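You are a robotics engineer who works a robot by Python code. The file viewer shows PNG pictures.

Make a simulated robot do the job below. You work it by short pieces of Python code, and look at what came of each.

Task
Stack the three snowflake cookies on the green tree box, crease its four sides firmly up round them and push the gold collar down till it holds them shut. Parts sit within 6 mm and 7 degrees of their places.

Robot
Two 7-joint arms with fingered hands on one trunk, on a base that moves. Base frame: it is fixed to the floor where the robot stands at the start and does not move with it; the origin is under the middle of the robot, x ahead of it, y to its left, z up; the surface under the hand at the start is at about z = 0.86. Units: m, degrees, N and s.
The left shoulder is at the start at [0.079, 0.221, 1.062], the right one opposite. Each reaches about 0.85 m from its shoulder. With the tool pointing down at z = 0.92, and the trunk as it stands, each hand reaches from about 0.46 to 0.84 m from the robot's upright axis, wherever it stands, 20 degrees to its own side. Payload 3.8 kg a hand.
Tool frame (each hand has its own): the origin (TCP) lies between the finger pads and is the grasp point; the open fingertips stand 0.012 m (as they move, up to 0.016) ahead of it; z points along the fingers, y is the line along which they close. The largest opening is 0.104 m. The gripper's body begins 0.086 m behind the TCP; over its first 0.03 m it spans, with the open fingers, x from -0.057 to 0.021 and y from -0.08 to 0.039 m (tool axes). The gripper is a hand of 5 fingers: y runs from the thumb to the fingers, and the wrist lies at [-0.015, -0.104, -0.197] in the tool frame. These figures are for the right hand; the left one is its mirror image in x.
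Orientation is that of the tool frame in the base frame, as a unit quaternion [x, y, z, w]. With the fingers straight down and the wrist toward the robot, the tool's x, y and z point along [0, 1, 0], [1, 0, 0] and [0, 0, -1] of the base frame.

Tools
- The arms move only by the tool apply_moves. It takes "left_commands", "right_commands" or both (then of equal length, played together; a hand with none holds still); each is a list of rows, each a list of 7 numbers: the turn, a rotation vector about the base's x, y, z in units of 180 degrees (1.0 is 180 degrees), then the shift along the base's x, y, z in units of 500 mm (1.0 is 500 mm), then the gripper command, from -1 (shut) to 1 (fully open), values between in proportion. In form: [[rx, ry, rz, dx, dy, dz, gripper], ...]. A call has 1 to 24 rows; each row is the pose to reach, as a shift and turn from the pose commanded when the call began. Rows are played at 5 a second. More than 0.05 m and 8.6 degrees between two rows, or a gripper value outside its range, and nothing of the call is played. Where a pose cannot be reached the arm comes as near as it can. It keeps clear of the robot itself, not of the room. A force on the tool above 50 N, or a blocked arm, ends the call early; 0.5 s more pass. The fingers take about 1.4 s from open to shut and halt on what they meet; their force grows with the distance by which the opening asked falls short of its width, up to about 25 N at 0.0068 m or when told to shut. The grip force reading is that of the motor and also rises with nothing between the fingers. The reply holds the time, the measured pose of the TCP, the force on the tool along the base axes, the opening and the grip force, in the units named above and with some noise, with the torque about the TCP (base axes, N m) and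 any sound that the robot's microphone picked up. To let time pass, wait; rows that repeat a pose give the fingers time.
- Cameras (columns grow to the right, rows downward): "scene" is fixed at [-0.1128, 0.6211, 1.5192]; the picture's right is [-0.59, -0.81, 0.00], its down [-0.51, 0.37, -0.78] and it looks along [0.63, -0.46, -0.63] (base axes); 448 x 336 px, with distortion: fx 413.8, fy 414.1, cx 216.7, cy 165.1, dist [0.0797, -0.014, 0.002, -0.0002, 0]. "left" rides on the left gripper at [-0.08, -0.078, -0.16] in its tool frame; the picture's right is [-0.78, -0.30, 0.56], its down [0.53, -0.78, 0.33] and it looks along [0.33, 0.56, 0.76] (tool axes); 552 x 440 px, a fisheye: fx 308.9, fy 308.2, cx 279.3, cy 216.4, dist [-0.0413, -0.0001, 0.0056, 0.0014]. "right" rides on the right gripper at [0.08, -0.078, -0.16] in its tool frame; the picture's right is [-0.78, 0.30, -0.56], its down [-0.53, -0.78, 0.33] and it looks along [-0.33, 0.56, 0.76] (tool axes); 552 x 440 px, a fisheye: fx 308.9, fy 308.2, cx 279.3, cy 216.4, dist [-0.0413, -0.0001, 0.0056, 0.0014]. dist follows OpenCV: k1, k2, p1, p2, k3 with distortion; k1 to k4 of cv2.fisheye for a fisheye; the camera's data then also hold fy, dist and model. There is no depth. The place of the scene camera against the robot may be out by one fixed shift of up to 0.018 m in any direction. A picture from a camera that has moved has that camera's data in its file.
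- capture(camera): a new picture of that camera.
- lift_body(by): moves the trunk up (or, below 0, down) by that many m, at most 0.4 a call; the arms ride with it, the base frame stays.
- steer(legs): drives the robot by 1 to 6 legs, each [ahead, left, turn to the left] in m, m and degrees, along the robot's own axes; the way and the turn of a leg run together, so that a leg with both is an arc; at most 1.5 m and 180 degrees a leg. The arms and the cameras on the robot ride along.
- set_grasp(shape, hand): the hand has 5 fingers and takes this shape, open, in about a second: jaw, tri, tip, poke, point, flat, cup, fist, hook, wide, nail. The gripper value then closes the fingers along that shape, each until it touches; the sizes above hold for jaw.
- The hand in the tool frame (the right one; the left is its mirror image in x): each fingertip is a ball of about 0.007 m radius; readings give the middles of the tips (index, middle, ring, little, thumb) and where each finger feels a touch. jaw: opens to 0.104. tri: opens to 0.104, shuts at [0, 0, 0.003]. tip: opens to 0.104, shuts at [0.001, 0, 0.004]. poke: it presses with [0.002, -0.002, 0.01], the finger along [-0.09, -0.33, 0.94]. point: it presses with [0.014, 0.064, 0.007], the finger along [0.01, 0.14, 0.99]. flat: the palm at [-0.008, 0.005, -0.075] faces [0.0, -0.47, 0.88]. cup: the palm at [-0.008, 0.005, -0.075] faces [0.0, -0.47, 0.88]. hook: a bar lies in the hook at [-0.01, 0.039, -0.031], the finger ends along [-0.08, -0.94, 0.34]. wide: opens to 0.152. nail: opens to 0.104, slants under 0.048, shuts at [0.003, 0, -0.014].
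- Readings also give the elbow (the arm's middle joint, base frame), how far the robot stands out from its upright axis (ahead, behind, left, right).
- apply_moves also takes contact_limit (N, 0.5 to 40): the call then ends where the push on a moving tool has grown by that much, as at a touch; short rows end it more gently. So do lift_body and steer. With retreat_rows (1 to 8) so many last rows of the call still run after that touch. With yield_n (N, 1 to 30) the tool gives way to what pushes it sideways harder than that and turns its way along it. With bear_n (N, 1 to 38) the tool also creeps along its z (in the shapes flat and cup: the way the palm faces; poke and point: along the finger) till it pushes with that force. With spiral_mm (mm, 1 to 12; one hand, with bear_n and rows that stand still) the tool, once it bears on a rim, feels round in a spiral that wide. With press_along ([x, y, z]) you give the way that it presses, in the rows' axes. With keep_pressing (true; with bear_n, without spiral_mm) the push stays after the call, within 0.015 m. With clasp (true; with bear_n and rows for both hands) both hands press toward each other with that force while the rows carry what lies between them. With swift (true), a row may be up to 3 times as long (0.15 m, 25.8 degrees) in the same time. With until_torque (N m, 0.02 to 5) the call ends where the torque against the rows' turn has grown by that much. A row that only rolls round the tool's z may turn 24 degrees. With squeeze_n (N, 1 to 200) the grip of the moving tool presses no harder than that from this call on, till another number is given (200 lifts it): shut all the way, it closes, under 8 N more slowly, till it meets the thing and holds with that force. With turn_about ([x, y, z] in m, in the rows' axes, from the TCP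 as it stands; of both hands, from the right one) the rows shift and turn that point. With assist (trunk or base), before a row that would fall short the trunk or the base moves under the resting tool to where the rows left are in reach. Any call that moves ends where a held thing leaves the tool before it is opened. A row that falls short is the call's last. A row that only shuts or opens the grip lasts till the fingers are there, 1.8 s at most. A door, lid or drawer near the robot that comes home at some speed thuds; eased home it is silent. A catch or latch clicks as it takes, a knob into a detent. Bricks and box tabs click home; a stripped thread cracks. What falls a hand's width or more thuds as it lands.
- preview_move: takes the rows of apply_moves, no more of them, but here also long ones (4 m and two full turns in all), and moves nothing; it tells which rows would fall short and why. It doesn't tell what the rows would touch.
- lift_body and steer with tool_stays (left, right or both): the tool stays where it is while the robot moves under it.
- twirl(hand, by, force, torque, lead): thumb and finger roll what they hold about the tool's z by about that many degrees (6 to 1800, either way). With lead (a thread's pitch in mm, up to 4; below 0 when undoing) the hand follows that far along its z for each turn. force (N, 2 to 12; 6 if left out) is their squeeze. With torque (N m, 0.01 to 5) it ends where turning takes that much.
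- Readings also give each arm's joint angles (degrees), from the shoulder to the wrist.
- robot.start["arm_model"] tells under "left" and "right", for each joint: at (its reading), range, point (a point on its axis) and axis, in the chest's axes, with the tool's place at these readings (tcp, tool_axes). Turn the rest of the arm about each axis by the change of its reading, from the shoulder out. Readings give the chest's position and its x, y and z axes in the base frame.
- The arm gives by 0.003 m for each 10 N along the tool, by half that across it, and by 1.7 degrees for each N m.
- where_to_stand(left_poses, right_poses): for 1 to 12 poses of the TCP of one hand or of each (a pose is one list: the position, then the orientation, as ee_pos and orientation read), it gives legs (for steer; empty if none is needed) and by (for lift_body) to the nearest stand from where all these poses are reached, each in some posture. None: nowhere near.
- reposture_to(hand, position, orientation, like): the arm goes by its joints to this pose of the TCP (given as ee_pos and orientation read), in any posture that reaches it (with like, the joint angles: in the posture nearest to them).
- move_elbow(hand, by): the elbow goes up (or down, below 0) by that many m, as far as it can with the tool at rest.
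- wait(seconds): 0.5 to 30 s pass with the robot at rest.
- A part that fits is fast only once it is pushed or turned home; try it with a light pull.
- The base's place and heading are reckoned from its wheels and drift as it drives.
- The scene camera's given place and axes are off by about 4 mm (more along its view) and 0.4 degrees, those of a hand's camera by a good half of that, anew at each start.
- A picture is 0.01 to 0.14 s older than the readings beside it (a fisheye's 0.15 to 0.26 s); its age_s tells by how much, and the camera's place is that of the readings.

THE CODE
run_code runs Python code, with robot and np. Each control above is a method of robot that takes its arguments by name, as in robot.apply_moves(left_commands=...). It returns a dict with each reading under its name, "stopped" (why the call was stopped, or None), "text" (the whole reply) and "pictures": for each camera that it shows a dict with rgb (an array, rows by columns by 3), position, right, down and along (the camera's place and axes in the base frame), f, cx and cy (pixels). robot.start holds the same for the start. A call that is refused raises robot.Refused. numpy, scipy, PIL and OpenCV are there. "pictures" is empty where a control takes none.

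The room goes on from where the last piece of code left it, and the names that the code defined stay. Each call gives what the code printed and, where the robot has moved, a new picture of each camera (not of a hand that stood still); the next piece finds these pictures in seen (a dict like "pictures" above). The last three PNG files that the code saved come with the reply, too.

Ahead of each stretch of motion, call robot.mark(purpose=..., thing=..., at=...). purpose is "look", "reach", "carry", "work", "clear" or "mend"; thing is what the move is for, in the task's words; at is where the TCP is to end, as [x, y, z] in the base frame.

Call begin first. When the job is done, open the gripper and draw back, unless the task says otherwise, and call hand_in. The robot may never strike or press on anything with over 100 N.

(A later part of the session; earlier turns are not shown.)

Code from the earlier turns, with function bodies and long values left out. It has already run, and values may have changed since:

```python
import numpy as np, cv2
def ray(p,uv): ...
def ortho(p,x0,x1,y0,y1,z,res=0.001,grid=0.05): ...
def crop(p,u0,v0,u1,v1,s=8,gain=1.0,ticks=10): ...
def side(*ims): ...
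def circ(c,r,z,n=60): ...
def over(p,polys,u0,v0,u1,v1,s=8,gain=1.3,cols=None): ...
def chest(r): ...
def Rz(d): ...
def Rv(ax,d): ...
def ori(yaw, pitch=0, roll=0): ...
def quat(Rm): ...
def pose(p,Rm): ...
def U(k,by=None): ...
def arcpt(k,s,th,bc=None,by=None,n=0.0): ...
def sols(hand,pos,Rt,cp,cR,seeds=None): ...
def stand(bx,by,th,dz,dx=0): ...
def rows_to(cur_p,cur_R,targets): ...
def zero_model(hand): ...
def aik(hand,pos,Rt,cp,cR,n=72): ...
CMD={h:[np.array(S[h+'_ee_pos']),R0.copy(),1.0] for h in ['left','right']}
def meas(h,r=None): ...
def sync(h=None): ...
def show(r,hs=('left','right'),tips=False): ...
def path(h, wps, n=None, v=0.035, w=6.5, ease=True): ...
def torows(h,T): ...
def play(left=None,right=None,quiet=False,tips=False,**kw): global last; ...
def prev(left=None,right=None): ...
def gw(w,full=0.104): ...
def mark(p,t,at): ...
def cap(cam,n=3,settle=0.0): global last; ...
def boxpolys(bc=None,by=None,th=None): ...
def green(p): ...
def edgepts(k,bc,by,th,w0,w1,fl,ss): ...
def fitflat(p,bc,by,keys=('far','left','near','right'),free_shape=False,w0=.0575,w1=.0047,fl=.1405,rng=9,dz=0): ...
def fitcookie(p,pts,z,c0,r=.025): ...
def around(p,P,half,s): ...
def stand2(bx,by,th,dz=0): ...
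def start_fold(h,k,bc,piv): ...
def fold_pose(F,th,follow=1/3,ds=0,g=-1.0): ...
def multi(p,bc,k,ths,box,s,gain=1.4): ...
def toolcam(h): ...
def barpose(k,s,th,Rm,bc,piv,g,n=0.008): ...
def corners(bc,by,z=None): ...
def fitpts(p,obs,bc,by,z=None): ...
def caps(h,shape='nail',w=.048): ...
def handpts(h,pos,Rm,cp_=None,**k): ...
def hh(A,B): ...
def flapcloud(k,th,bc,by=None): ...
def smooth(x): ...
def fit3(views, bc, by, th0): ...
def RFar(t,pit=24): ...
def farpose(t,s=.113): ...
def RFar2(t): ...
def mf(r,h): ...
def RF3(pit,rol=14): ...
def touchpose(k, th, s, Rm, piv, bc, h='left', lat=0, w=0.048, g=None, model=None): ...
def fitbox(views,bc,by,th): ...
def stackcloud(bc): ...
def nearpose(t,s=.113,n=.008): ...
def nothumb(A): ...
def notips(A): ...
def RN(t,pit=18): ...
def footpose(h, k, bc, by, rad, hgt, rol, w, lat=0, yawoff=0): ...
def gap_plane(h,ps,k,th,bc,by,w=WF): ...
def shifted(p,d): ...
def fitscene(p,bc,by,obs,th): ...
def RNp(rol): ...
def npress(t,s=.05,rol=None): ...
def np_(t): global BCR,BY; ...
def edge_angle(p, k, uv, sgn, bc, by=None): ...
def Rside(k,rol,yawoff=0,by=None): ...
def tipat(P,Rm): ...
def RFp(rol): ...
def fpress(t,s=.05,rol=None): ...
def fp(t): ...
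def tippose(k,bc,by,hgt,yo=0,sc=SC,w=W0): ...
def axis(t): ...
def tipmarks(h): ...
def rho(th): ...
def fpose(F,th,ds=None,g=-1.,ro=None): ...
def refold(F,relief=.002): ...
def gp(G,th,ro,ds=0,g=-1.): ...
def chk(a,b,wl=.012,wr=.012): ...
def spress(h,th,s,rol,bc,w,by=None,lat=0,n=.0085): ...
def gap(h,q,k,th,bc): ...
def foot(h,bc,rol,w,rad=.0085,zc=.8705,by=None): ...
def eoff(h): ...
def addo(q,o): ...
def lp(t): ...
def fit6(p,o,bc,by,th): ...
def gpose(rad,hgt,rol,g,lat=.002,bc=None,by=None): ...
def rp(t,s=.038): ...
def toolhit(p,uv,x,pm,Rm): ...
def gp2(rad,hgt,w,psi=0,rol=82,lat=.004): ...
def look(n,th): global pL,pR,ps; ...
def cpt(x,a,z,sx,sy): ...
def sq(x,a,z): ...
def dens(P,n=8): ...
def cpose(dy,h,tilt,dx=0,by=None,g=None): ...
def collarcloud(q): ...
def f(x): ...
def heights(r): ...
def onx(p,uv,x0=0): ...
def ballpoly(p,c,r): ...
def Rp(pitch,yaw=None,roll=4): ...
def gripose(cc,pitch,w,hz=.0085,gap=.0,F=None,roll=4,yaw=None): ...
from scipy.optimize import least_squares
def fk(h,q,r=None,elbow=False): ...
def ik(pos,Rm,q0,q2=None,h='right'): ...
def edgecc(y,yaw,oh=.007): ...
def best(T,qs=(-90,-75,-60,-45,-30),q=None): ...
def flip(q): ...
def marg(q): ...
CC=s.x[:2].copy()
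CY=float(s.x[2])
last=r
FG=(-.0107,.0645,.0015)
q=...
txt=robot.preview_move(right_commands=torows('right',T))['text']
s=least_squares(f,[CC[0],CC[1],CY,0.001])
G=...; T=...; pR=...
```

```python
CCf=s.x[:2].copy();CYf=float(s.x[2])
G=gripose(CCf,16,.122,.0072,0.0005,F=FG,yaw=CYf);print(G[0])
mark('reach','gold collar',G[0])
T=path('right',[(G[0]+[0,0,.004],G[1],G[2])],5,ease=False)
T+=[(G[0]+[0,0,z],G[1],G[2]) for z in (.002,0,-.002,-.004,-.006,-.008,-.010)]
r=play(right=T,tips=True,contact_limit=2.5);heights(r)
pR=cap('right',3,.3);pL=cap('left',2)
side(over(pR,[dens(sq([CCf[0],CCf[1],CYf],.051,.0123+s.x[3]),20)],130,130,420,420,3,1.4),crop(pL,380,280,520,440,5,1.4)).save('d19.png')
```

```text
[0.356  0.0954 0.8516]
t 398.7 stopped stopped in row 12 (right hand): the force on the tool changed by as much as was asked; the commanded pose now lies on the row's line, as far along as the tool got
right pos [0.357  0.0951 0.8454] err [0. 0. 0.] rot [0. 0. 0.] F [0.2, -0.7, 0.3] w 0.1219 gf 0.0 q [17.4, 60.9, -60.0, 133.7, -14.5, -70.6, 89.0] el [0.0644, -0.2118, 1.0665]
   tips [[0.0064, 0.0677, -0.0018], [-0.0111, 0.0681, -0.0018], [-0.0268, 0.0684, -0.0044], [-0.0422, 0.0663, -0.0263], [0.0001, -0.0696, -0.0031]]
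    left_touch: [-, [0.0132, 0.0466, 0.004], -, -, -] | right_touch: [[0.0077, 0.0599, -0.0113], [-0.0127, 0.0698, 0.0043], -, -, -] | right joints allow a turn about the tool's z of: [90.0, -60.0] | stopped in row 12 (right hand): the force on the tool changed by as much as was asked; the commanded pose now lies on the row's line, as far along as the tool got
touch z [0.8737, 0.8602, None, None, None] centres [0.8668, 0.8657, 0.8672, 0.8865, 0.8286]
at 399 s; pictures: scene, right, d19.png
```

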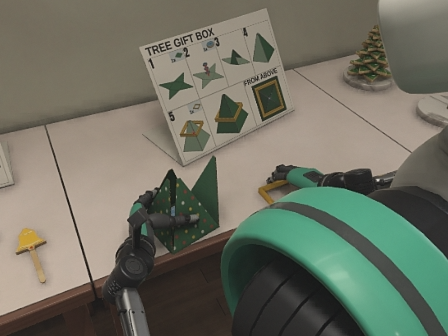

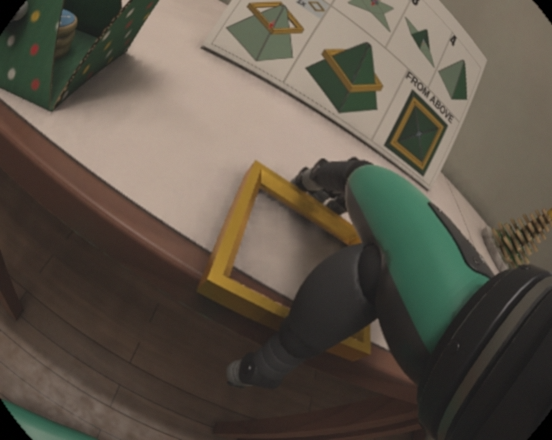

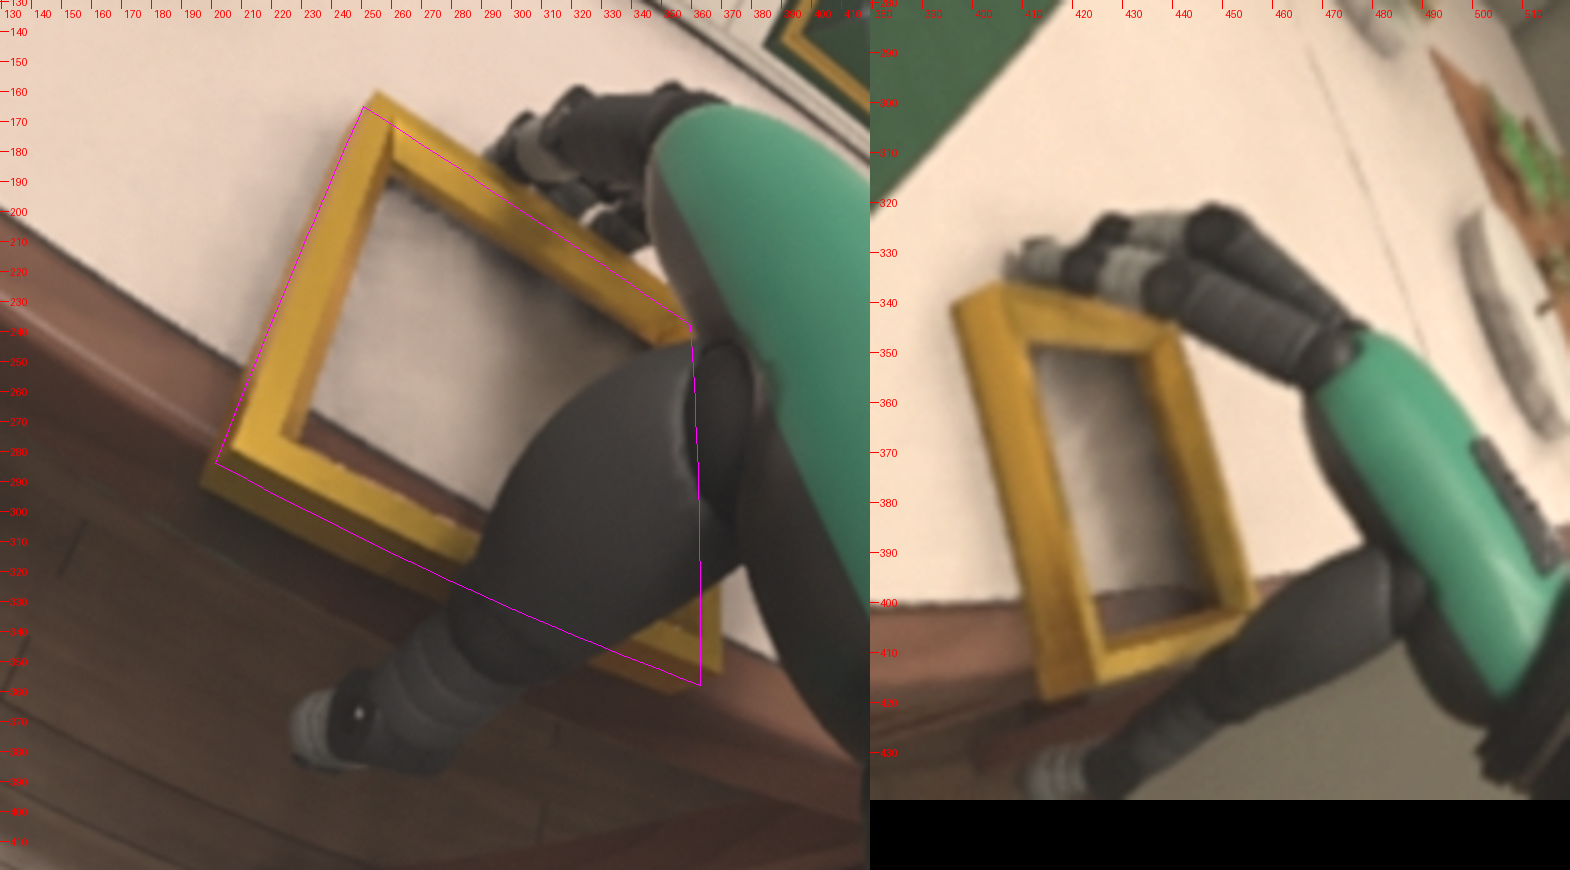

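```python
pm,Rm=meas('right')
def onx(p,uv,x0=0):
    d=ray(p,uv)[0];o=Rm.T@(np.array(p['position'])-pm);dd=Rm.T@d
    return (o+(x0-o[0])/dd[0]*dd).round(4)
tips=np.array(last['right_fingertips'])
side(over(pL,[ballpoly(pL,pm+Rm@t,.0065) for t in tips[[0,4]]],395,310,485,365,12,1.7),over(pL,[ballpoly(pL,pm+Rm@t,.0065) for t in tips[[0,4]]],400,380,490,440,9,2.2)).save('d20.png')
over(pR,[ballpoly(pR,pm+Rm@t,.0065) for t in tips],270,145,370,225,10,2.0).save('d21.png')
```

```text
at 399 s; pictures: d20.png, d21.png
```

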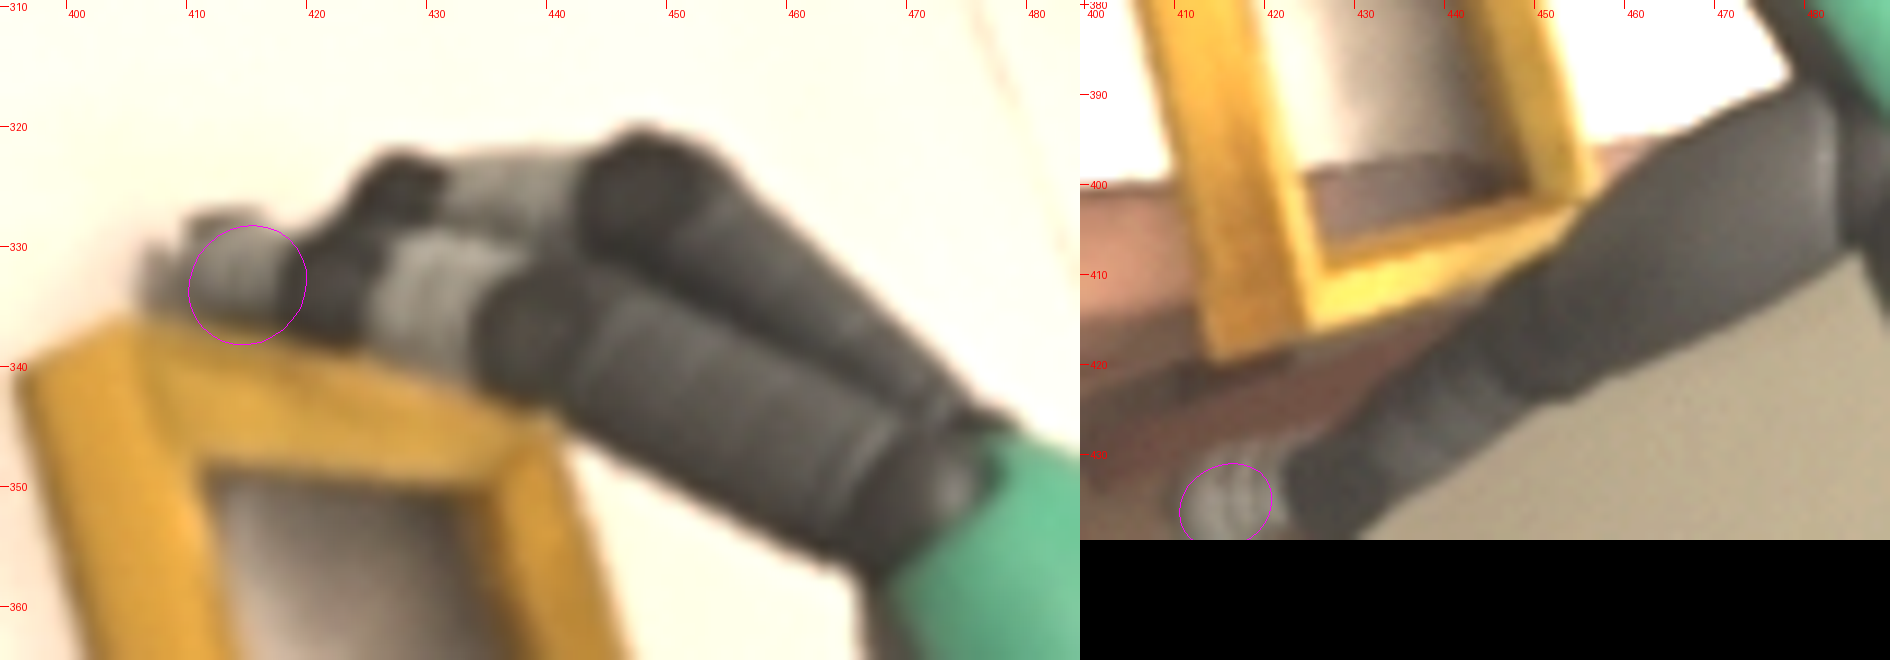

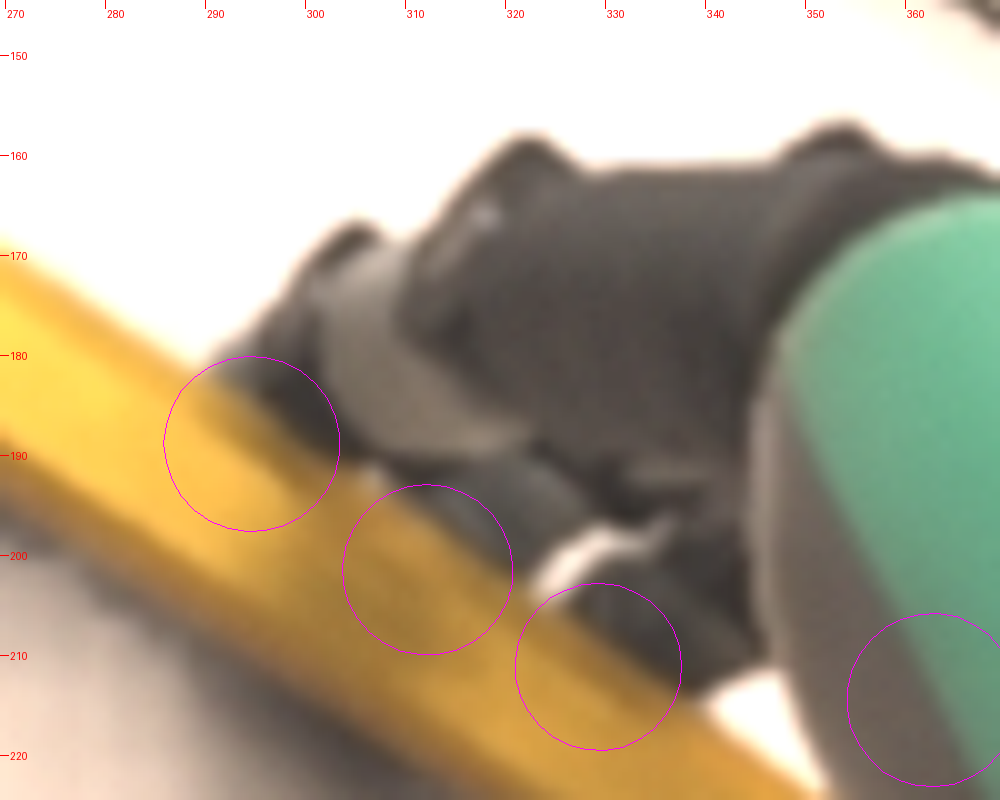

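```python
def chain(n,uvs,x0):
    P=np.array([onx(pL,uv,x0) for uv in uvs]);d=np.diff(P,axis=0)
    print(n,P[:,1:].tolist(),'slant out',np.round(np.degrees(np.arctan2(-d[:,1]*np.sign(P[0,1]),-d[:,2])),0))
chain('index',[(411,333),(421,334),(439,337.5),(470,350)],.0064)
chain('middle',[(416,331),(428,326),(448,326),(474,349)],-.011)
chain('thumb',[(414.5,435),(427.5,434),(449,418),(481,398)],0)
```

```text
index [[0.0691, 0.0042], [0.0652, -0.0102], [0.0559, -0.0351], [0.0325, -0.075]] slant out [15. 20. 30.]
middle [[0.0739, 0.0049], [0.0773, -0.0134], [0.0712, -0.0422], [0.0343, -0.0758]] slant out [-11.  12.  48.]
thumb [[-0.0686, -0.0013], [-0.0675, -0.0191], [-0.0479, -0.0464], [-0.0276, -0.0863]] slant out [ 4. 36. 27.]
at 399 s; pictures: none, as the robot has not moved
```

```python
pm,Rm=meas('right')
edge=pm+Rm@np.array([.0077,.0599,-.0113]);e_=Rz(CYf)@np.array([1.,0,0]);s_=Rz(CYf)@np.array([0,1.,0])
cc=np.r_[CCf,0]+e_*((edge-np.r_[CCf,0])@e_-.051);print(cc,CCf)
G=gripose(cc,12.5,.105,.0063,0,F=(-.0107,.0632,.0024),yaw=CYf);print(G[0],pm)
mark('reach','gold collar',G[0])
T=[(pm+(G[0]-pm)*.6,Rp(14,CYf),gw(.118,.152)),(G[0],G[1],gw(.113,.152)),G,G,G,G,G]
r=play(right=T,tips=True,squeeze_n=8);heights(r)
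pR=cap('right',3,.2);pL=cap('left',2)
side(crop(pR,170,130,400,400,3,1.4),crop(pL,380,300,500,440,6,1.6)).save('d22.png')
```

```text
[0.3593 0.0884 0.    ] [0.3599 0.0884]
[0.3552 0.0954 0.8557] [0.357  0.0951 0.8454]
t 400.6 stopped None
right pos [0.3533 0.0947 0.8577] err [-1.9 -0.7  2. ] rot [-0.2  0.2 -0.3] F [0.6, 0.3, 2.0] w 0.1114 gf 7.8 q [19.4, 61.3, -58.0, 135.6, -6.2, -73.0, 85.7] el [0.0697, -0.213, 1.0716]
   tips [[0.0061, 0.0603, 0.0024], [-0.0113, 0.0608, 0.0017], [-0.0268, 0.059, -0.0001], [-0.0429, 0.0559, -0.0183], [0.0, -0.0555, 0.0006]]
    left_mean force: [0.18, 0.17, 0.36] | left_touch: [-, [0.0135, 0.0463, 0.0038], -, -, -] | right_mean force: [-0.25, -0.09, 0.97] | right_touch: [[0.0063, 0.0526, -0.0046], [-0.015, 0.0631, 0.0105], [-0.0282, 0.0541, -0.0067], -, [0.0008, -0.0465, -0.0264]] | right joints allow a turn about the tool's z of: [80.0, -60.0]
touch z [0.8738, 0.8599, 0.8739, None, 0.8736] centres [0.8686, 0.8683, 0.8686, 0.8847, 0.8453]
at 401 s; pictures: scene, right, d22.png
```

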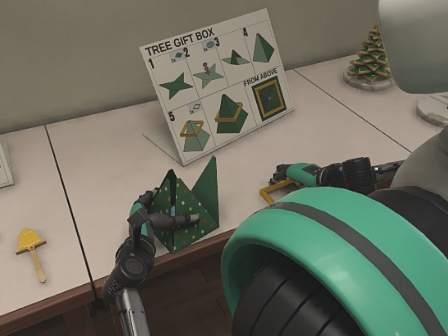

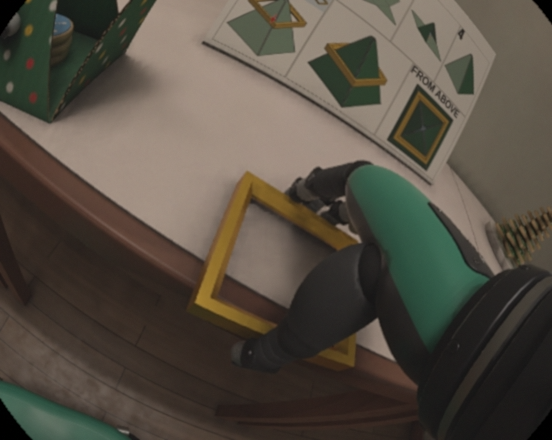

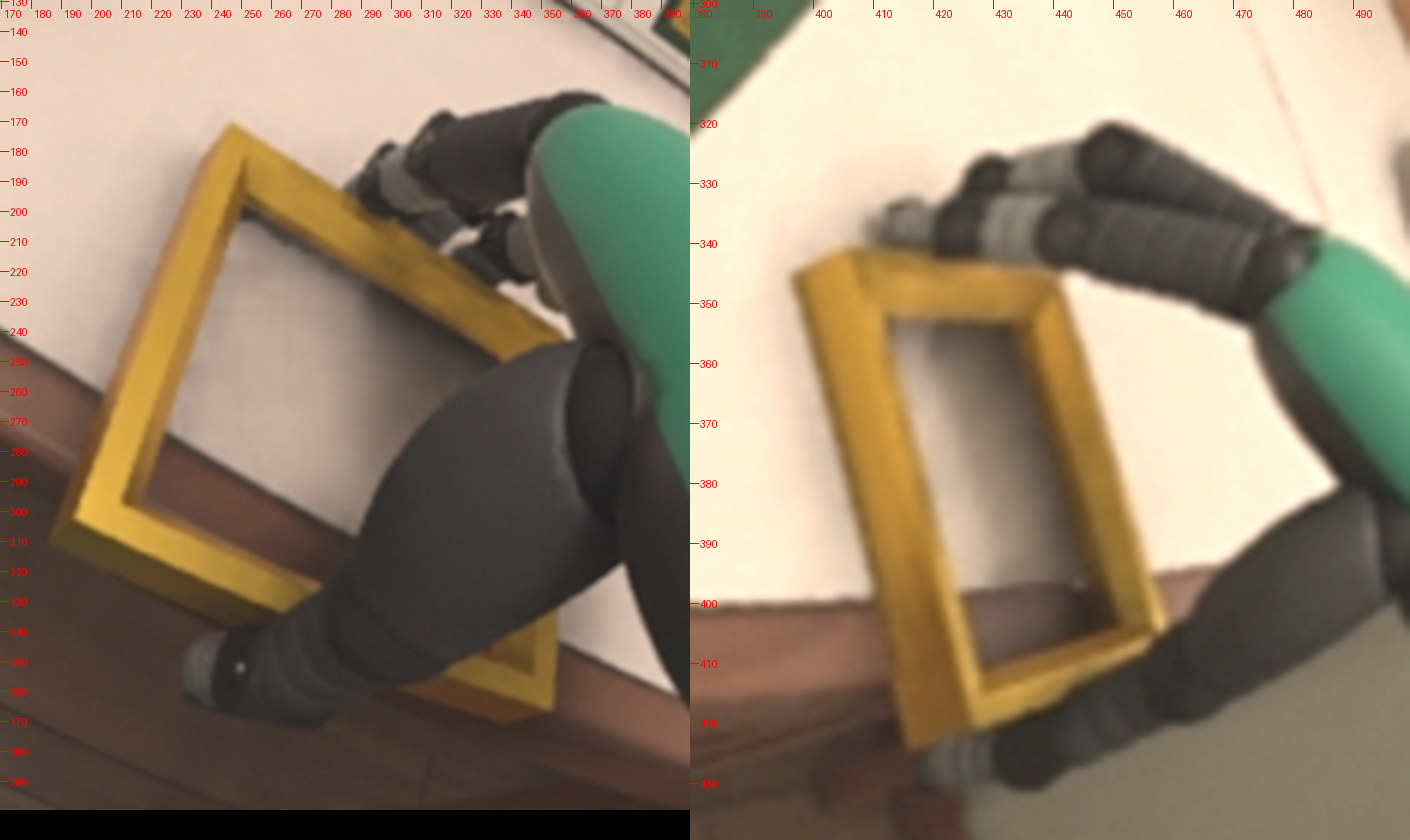

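```python
pR0=pR;pL0=pL
tgt=CMD['right'][0]+np.array([0.002,0,0.011])
mark('carry','gold collar',tgt)
T=path('right',[(tgt,None,None)],3)
r=play(right=T+[T[-1]]*2,tips=True);heights(r)
seq=[cap('right',1) for i in range(2)]
pL=cap('left',1)
side(crop(pR0,170,150,380,390,3,1.3),crop(seq[0],170,150,380,390,3,1.3),crop(seq[-1],170,150,380,390,3,1.3)).save('d23.png')
side(crop(pL0,380,300,500,440,6,1.6),crop(pL,380,300,500,440,6,1.6)).save('d24.png')
```

```text
t 402.1 stopped None
right pos [0.3545 0.0975 0.8698] err [-2.7  2.1  3.1] rot [-0.1 -0.4 -0.2] F [-1.5, -0.1, 4.0] w 0.0988 gf 1.9 q [20.3, 61.5, -57.0, 136.9, -4.6, -74.3, 84.7] el [0.0717, -0.2145, 1.0726]
   tips [[0.0061, 0.0555, 0.0036], [-0.0111, 0.059, 0.0039], [-0.0277, 0.0564, 0.0001], [-0.0432, 0.0515, -0.0157], [-0.0011, -0.0564, 0.0026]]
    left_mean force: [0.12, 0.18, 0.29] | left_touch: [-, [0.013, 0.0468, 0.0039], -, -, [0.0012, -0.0375, -0.0276]] | right_mean force: [-0.98, 0.08, 3.11] | right_touch: [[0.0054, 0.0538, 0.0086], [-0.0113, 0.0576, 0.0089], -, -, [0.0009, -0.0408, -0.0181]] | right joints allow a turn about the tool's z of: [80.0, -60.0]
touch z [0.8738, 0.8732, None, None, 0.8784] centres [0.8791, 0.8784, 0.8804, 0.8937, 0.8546]
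at 402 s; pictures: scene, right, d23.png, d24.png
```

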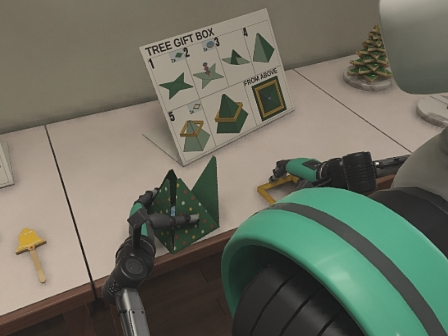

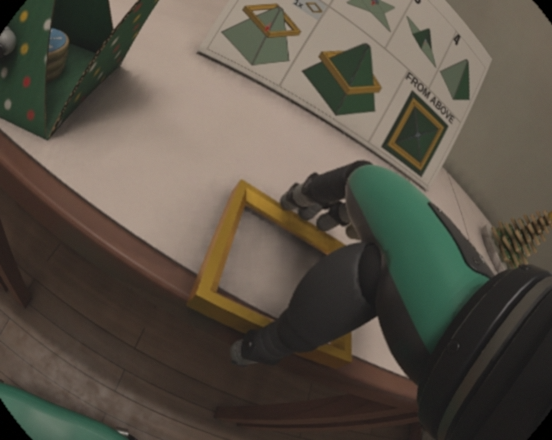

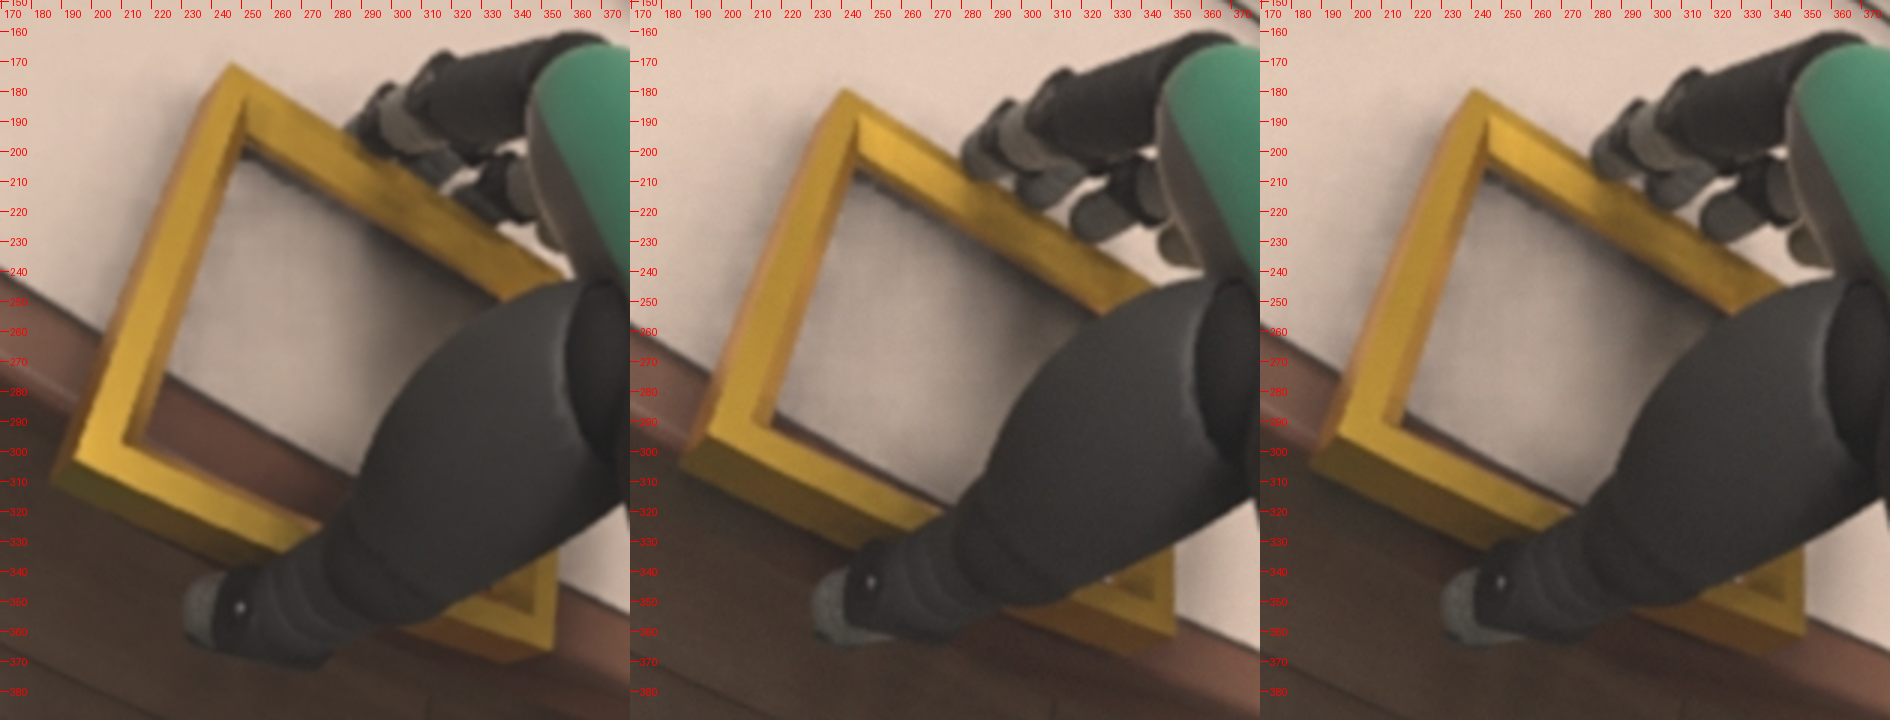

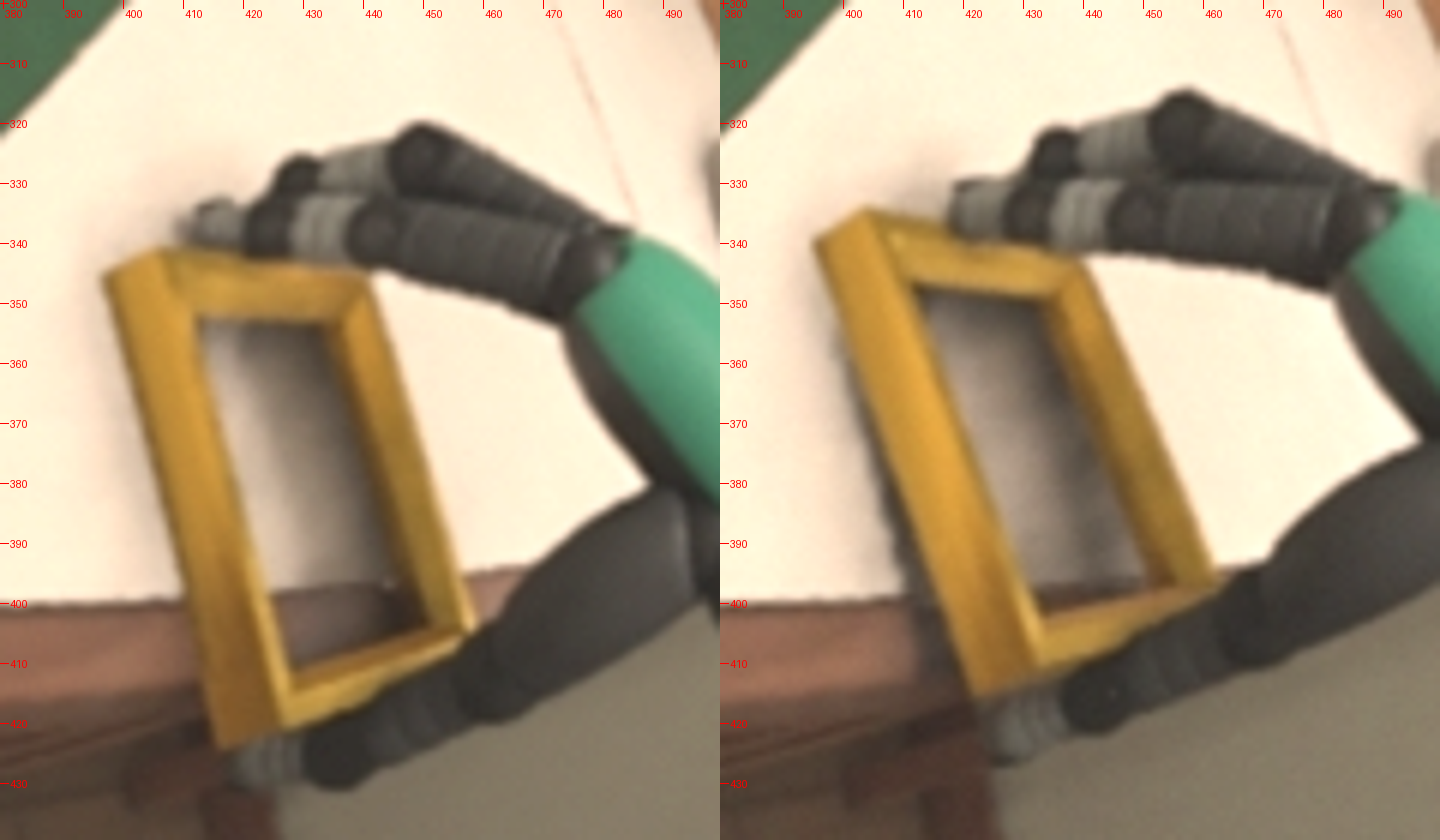

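```python
pm,Rm=meas('right')
edge=pm+Rm@np.array([.0054,.0542,.0086])
cc=np.r_[CCf,0]+e_*((edge-np.r_[CCf,0])@e_-.051);print(cc)
G1=gripose(cc,5.5,.113,.0095,.003,F=(-.0107,.0645,.0015),yaw=CYf,roll=5);print(G1[0],pm)
T=[(pm+[0,0,.001],CMD['right'][1],gw(.110,.152)),(pm+[.001,0,.002],Rp(11,CYf,4.3),gw(.113,.152)),(pm*.6+G1[0]*.4+[.001,0,.002],Rp(8.5,CYf,4.6),gw(.113,.152)),(G1[0]+[0.0005,0,.002],Rp(6.3,CYf,5),G1[2]),G1,G1,G1]
mark('mend','gold collar',G1[0])
r=play(right=T,tips=True);heights(r)
pR=cap('right',3,.2);pL=cap('left',2)
side(crop(pR,150,140,400,400,3,1.4),crop(pL,380,300,500,440,6,1.6)).save('d25.png')
```

```text
[0.3572 0.0887 0.    ]
[0.354  0.0956 0.8657] [0.3545 0.0975 0.8698]
t 404.0 stopped None
right pos [0.3529 0.0959 0.8664] err [-1.1  0.3  0.7] rot [ 0.1  0.3 -0.6] F [0.1, 0.4, -0.2] w 0.1144 gf 0.0 q [22.4, 61.9, -54.3, 136.1, 7.8, -74.2, 81.4] el [0.0781, -0.2129, 1.0769]
   tips [[0.006, 0.063, 0.0003], [-0.011, 0.0639, 0.0012], [-0.0276, 0.0643, -0.0019], [-0.043, 0.0608, -0.0223], [-0.0003, -0.0654, -0.0008]]
    left_mean force: [-0.02, 0.25, 0.99] | left_touch: [-, [0.0131, 0.0466, 0.004], -, -, [-0.0014, -0.0323, -0.0438]] | right_mean force: [0.22, -0.16, 0.09] | right joints allow a turn about the tool's z of: [50.0, -250.0]
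touch z [] centres [0.8724, 0.8701, 0.8717, 0.8903, 0.8612]
at 404 s; pictures: scene, right, d25.png
```

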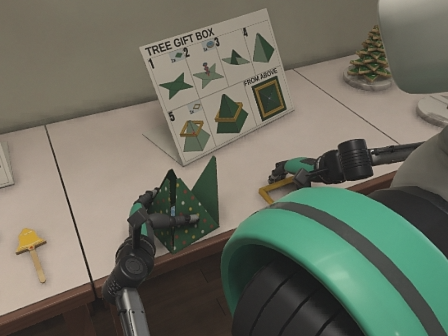

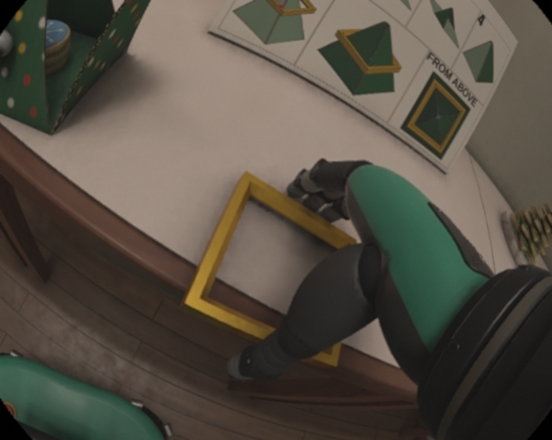

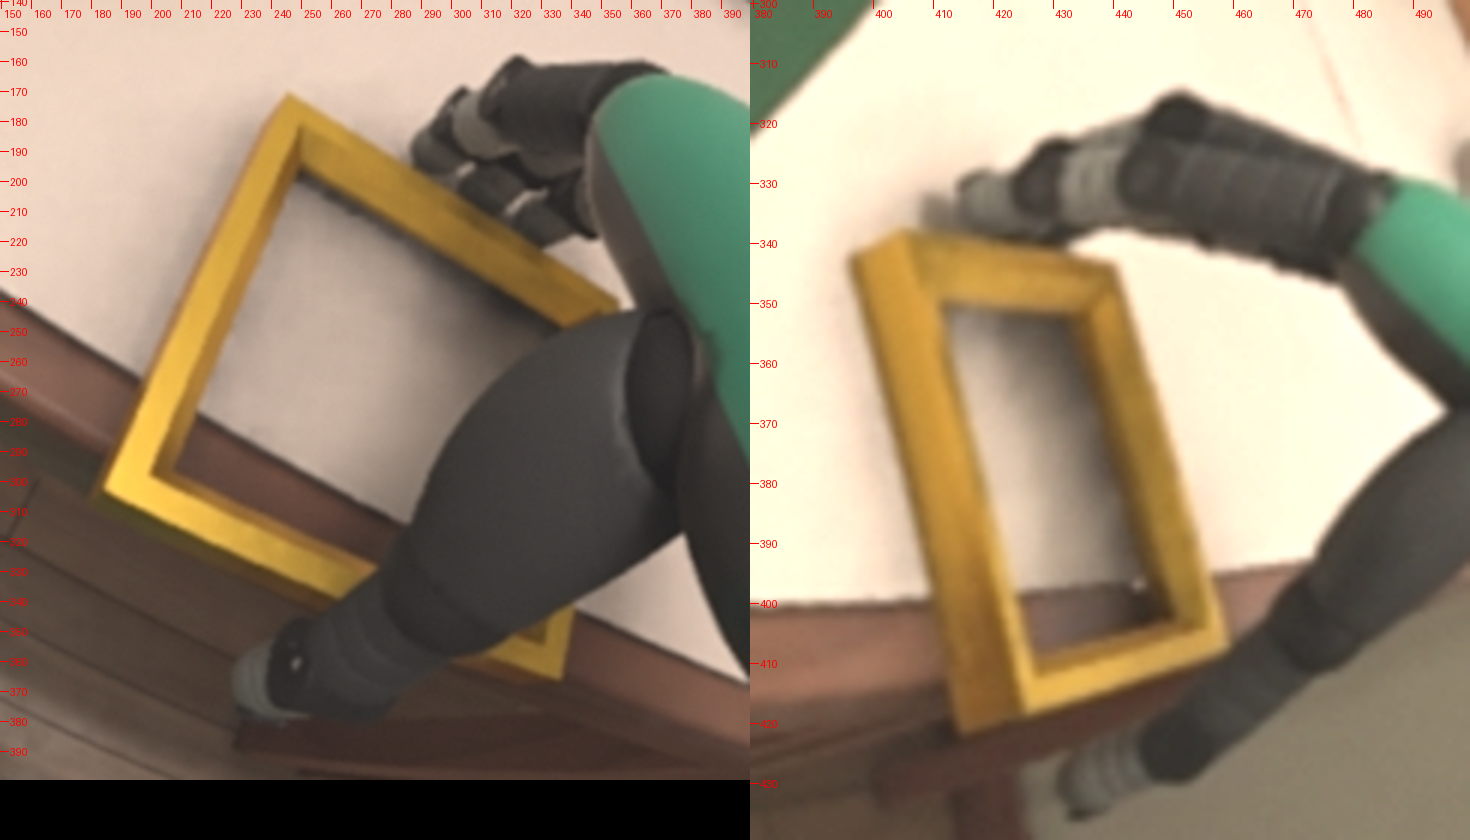

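```python
p0=CMD['right'][0]+e_*.001;Rm=CMD['right'][1]
mark('reach','gold collar',p0)
T=[(p0,Rm,gw(.106,.152))]+[(p0,Rm,gw(.096,.152))]*5
r=play(right=T,tips=True,squeeze_n=12);heights(r)
pR=cap('right',3,.2);pL=cap('left',2)
side(crop(pR,150,140,400,400,3,1.4),crop(pL,380,300,500,440,6,1.6)).save('d26.png')
```

```text
t 405.7 stopped None
right pos [0.3534 0.096  0.8691] err [-1.6  0.5  3.4] rot [ 0.2  0.1 -0.4] F [-0.1, -1.0, 5.4] w 0.099 gf 11.1 q [22.6, 61.9, -54.1, 136.0, 8.2, -74.1, 81.2] el [0.0787, -0.2109, 1.0771]
   tips [[0.0056, 0.0584, 0.0034], [-0.0116, 0.058, 0.0026], [-0.0266, 0.0592, -0.0004], [-0.0422, 0.0514, -0.016], [0.0001, -0.0569, 0.0026]]
    left_mean force: [0.02, 0.2, 0.46] | left_touch: [-, [0.0131, 0.0462, 0.0041], -, -, [0.0, -0.0366, -0.0268]] | right_mean force: [-0.18, -0.47, 3.28] | right_touch: [[0.0058, 0.0529, -0.0001], [-0.0113, 0.0537, 0.0025], [-0.0275, 0.053, -0.0015], -, [0.0013, -0.0479, -0.0098]] | right joints allow a turn about the tool's z of: [50.0, -250.0]
touch z [0.8747, 0.8706, 0.8731, None, 0.8744] centres [0.8717, 0.8709, 0.8726, 0.886, 0.8612]
at 406 s; pictures: scene, right, d26.png
```

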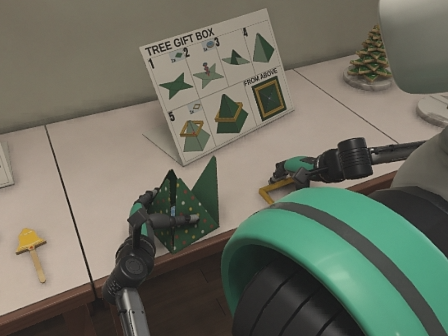

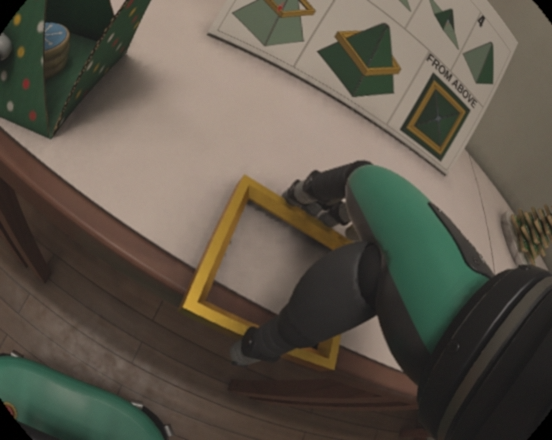

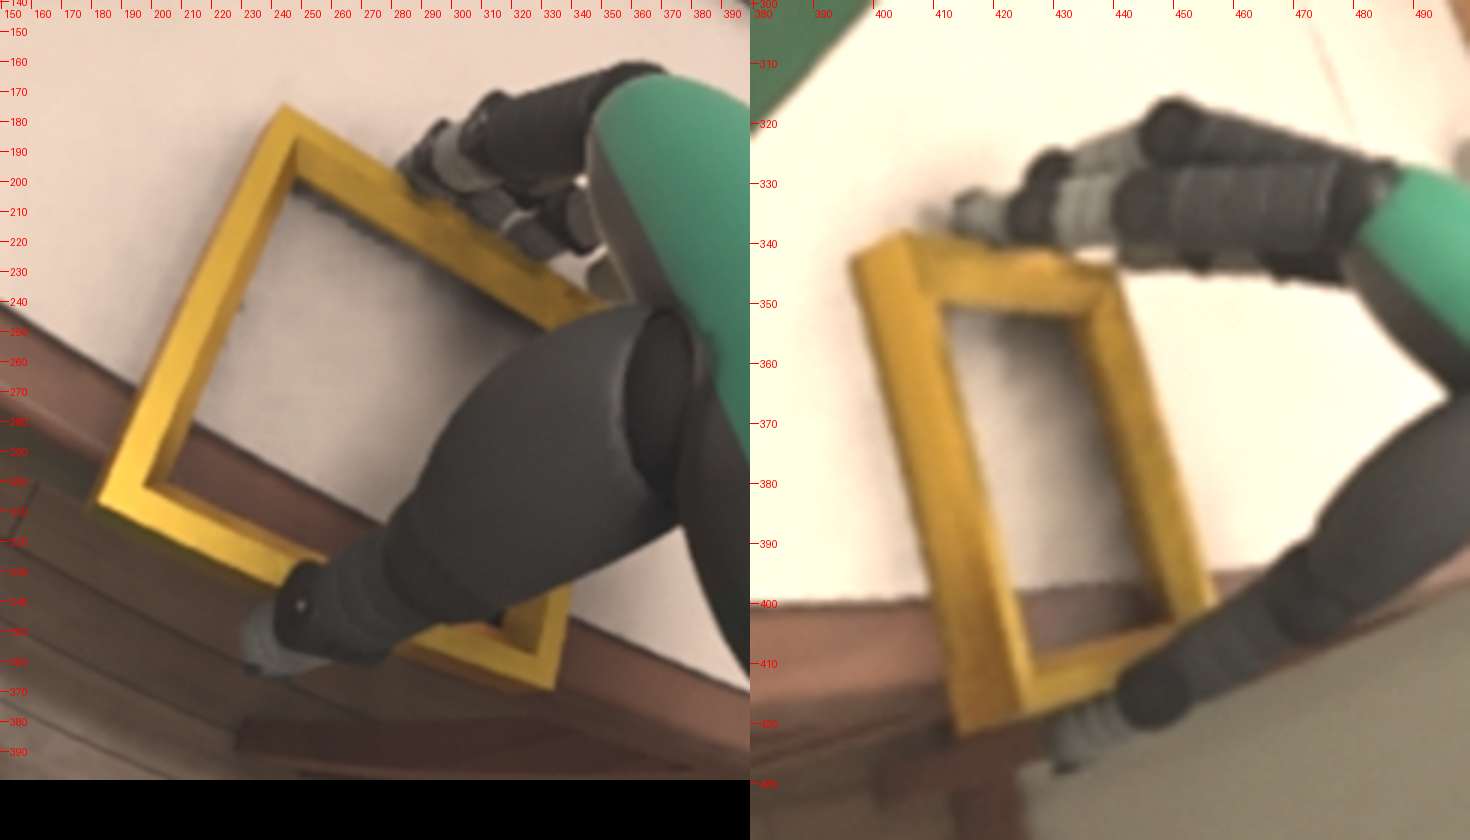

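```python
p0=CMD['right'][0]-[0,0,.0035];Rm=CMD['right'][1];g=CMD['right'][2]
mark('reach','gold collar',p0)
T=[(p0+[0,0,.0015],Rm,g),(p0,Rm,g),(p0,Rm,g),(p0,Rm,g)]
r=play(right=T,tips=True);heights(r)
pR=cap('right',2,.2);pL=cap('left',1)
side(crop(pR,150,140,400,400,3,1.4),crop(pL,380,300,500,440,6,1.6)).save('d27.png')
```

```text
t 406.9 stopped None
right pos [0.3529 0.0958 0.8676] err [-2.1  0.3  5.4] rot [-0.1  0.1 -0.3] F [-0.9, -0.5, 10.3] w 0.0981 gf 10.8 q [22.6, 61.8, -54.2, 135.9, 7.9, -74.1, 80.9] el [0.0787, -0.2109, 1.0771]
   tips [[0.006, 0.06, 0.002], [-0.0116, 0.058, 0.0026], [-0.027, 0.0589, 0.0012], [-0.0422, 0.0514, -0.016], [-0.0008, -0.0564, 0.0027]]
    left_mean force: [0.21, 0.17, 0.17] | left_touch: [-, [0.0133, 0.0461, 0.0042], -, -, -] | right_mean force: [-0.07, 0.33, 9.42] | right_touch: [[0.0056, 0.0532, 0.0001], [-0.0112, 0.0534, 0.0027], [-0.0275, 0.0534, -0.0022], -, [0.001, -0.0479, -0.0098]] | right joints allow a turn about the tool's z of: [50.0, -250.0]
touch z [0.873, 0.869, 0.8725, None, 0.8729] centres [0.8718, 0.8695, 0.8697, 0.8848, 0.8595]
at 407 s; pictures: scene, d27.png
```

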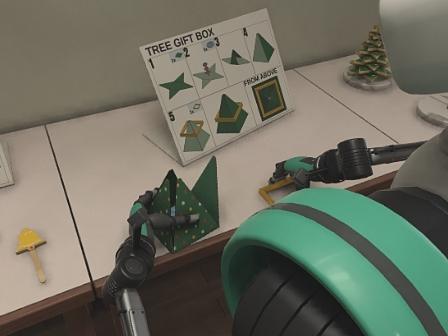

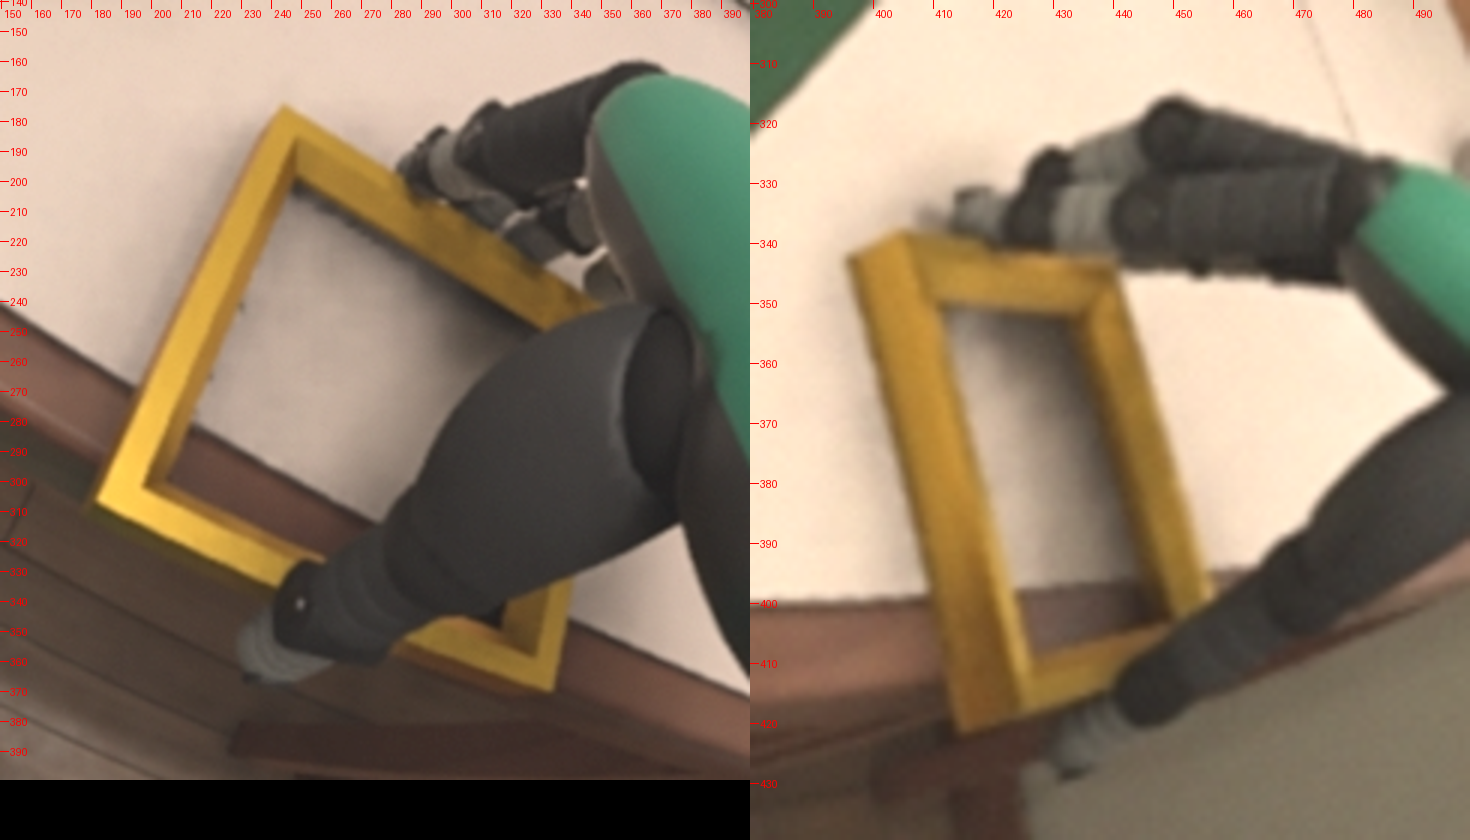

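```python
pR0=pR;pL0=pL
tgt=CMD['right'][0]+np.array([0.002,0,0.017])
mark('carry','gold collar',tgt)
T=path('right',[(tgt,None,None)],4)
r=play(right=T+[T[-1]]*3,tips=True);heights(r)
seq=[cap('right',1) for i in range(2)]
pL=cap('left',1)
side(crop(pR0,170,150,380,390,3,1.3),crop(seq[0],170,150,380,390,3,1.3),crop(seq[-1],170,150,380,390,3,1.3)).save('d28.png')
side(crop(pL0,380,300,500,440,6,1.6),crop(pL,380,300,500,440,6,1.6)).save('d29.png')
```

```text
t 408.8 stopped None
right pos [0.3557 0.0965 0.8809] err [-1.3  1.   1.7] rot [-0.3  0.4 -0.3] F [1.2, 0.2, 0.0] w 0.0972 gf 2.6 q [23.7, 61.8, -53.0, 137.1, 10.2, -76.1, 80.0] el [0.083, -0.2144, 1.0821]
   tips [[0.006, 0.0503, 0.0049], [-0.0107, 0.0558, 0.004], [-0.0272, 0.0592, 0.001], [-0.0422, 0.0514, -0.016], [0.0002, -0.0527, 0.0044]]
    left_mean force: [0.02, -0.06, 0.45] | left_touch: [-, [0.0126, 0.0458, 0.0038], -, -, [0.0008, -0.0365, -0.0269]] | right_mean force: [0.12, 0.06, -0.32] | right_touch: [-, [-0.0072, 0.0569, 0.0112], -, -, -] | right joints allow a turn about the tool's z of: [50.0, -250.0]
touch z [None, 0.8742, None, None, None] centres [0.881, 0.881, 0.8829, 0.8979, 0.8719]
at 409 s; pictures: scene, right, d28.png, d29.png
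```

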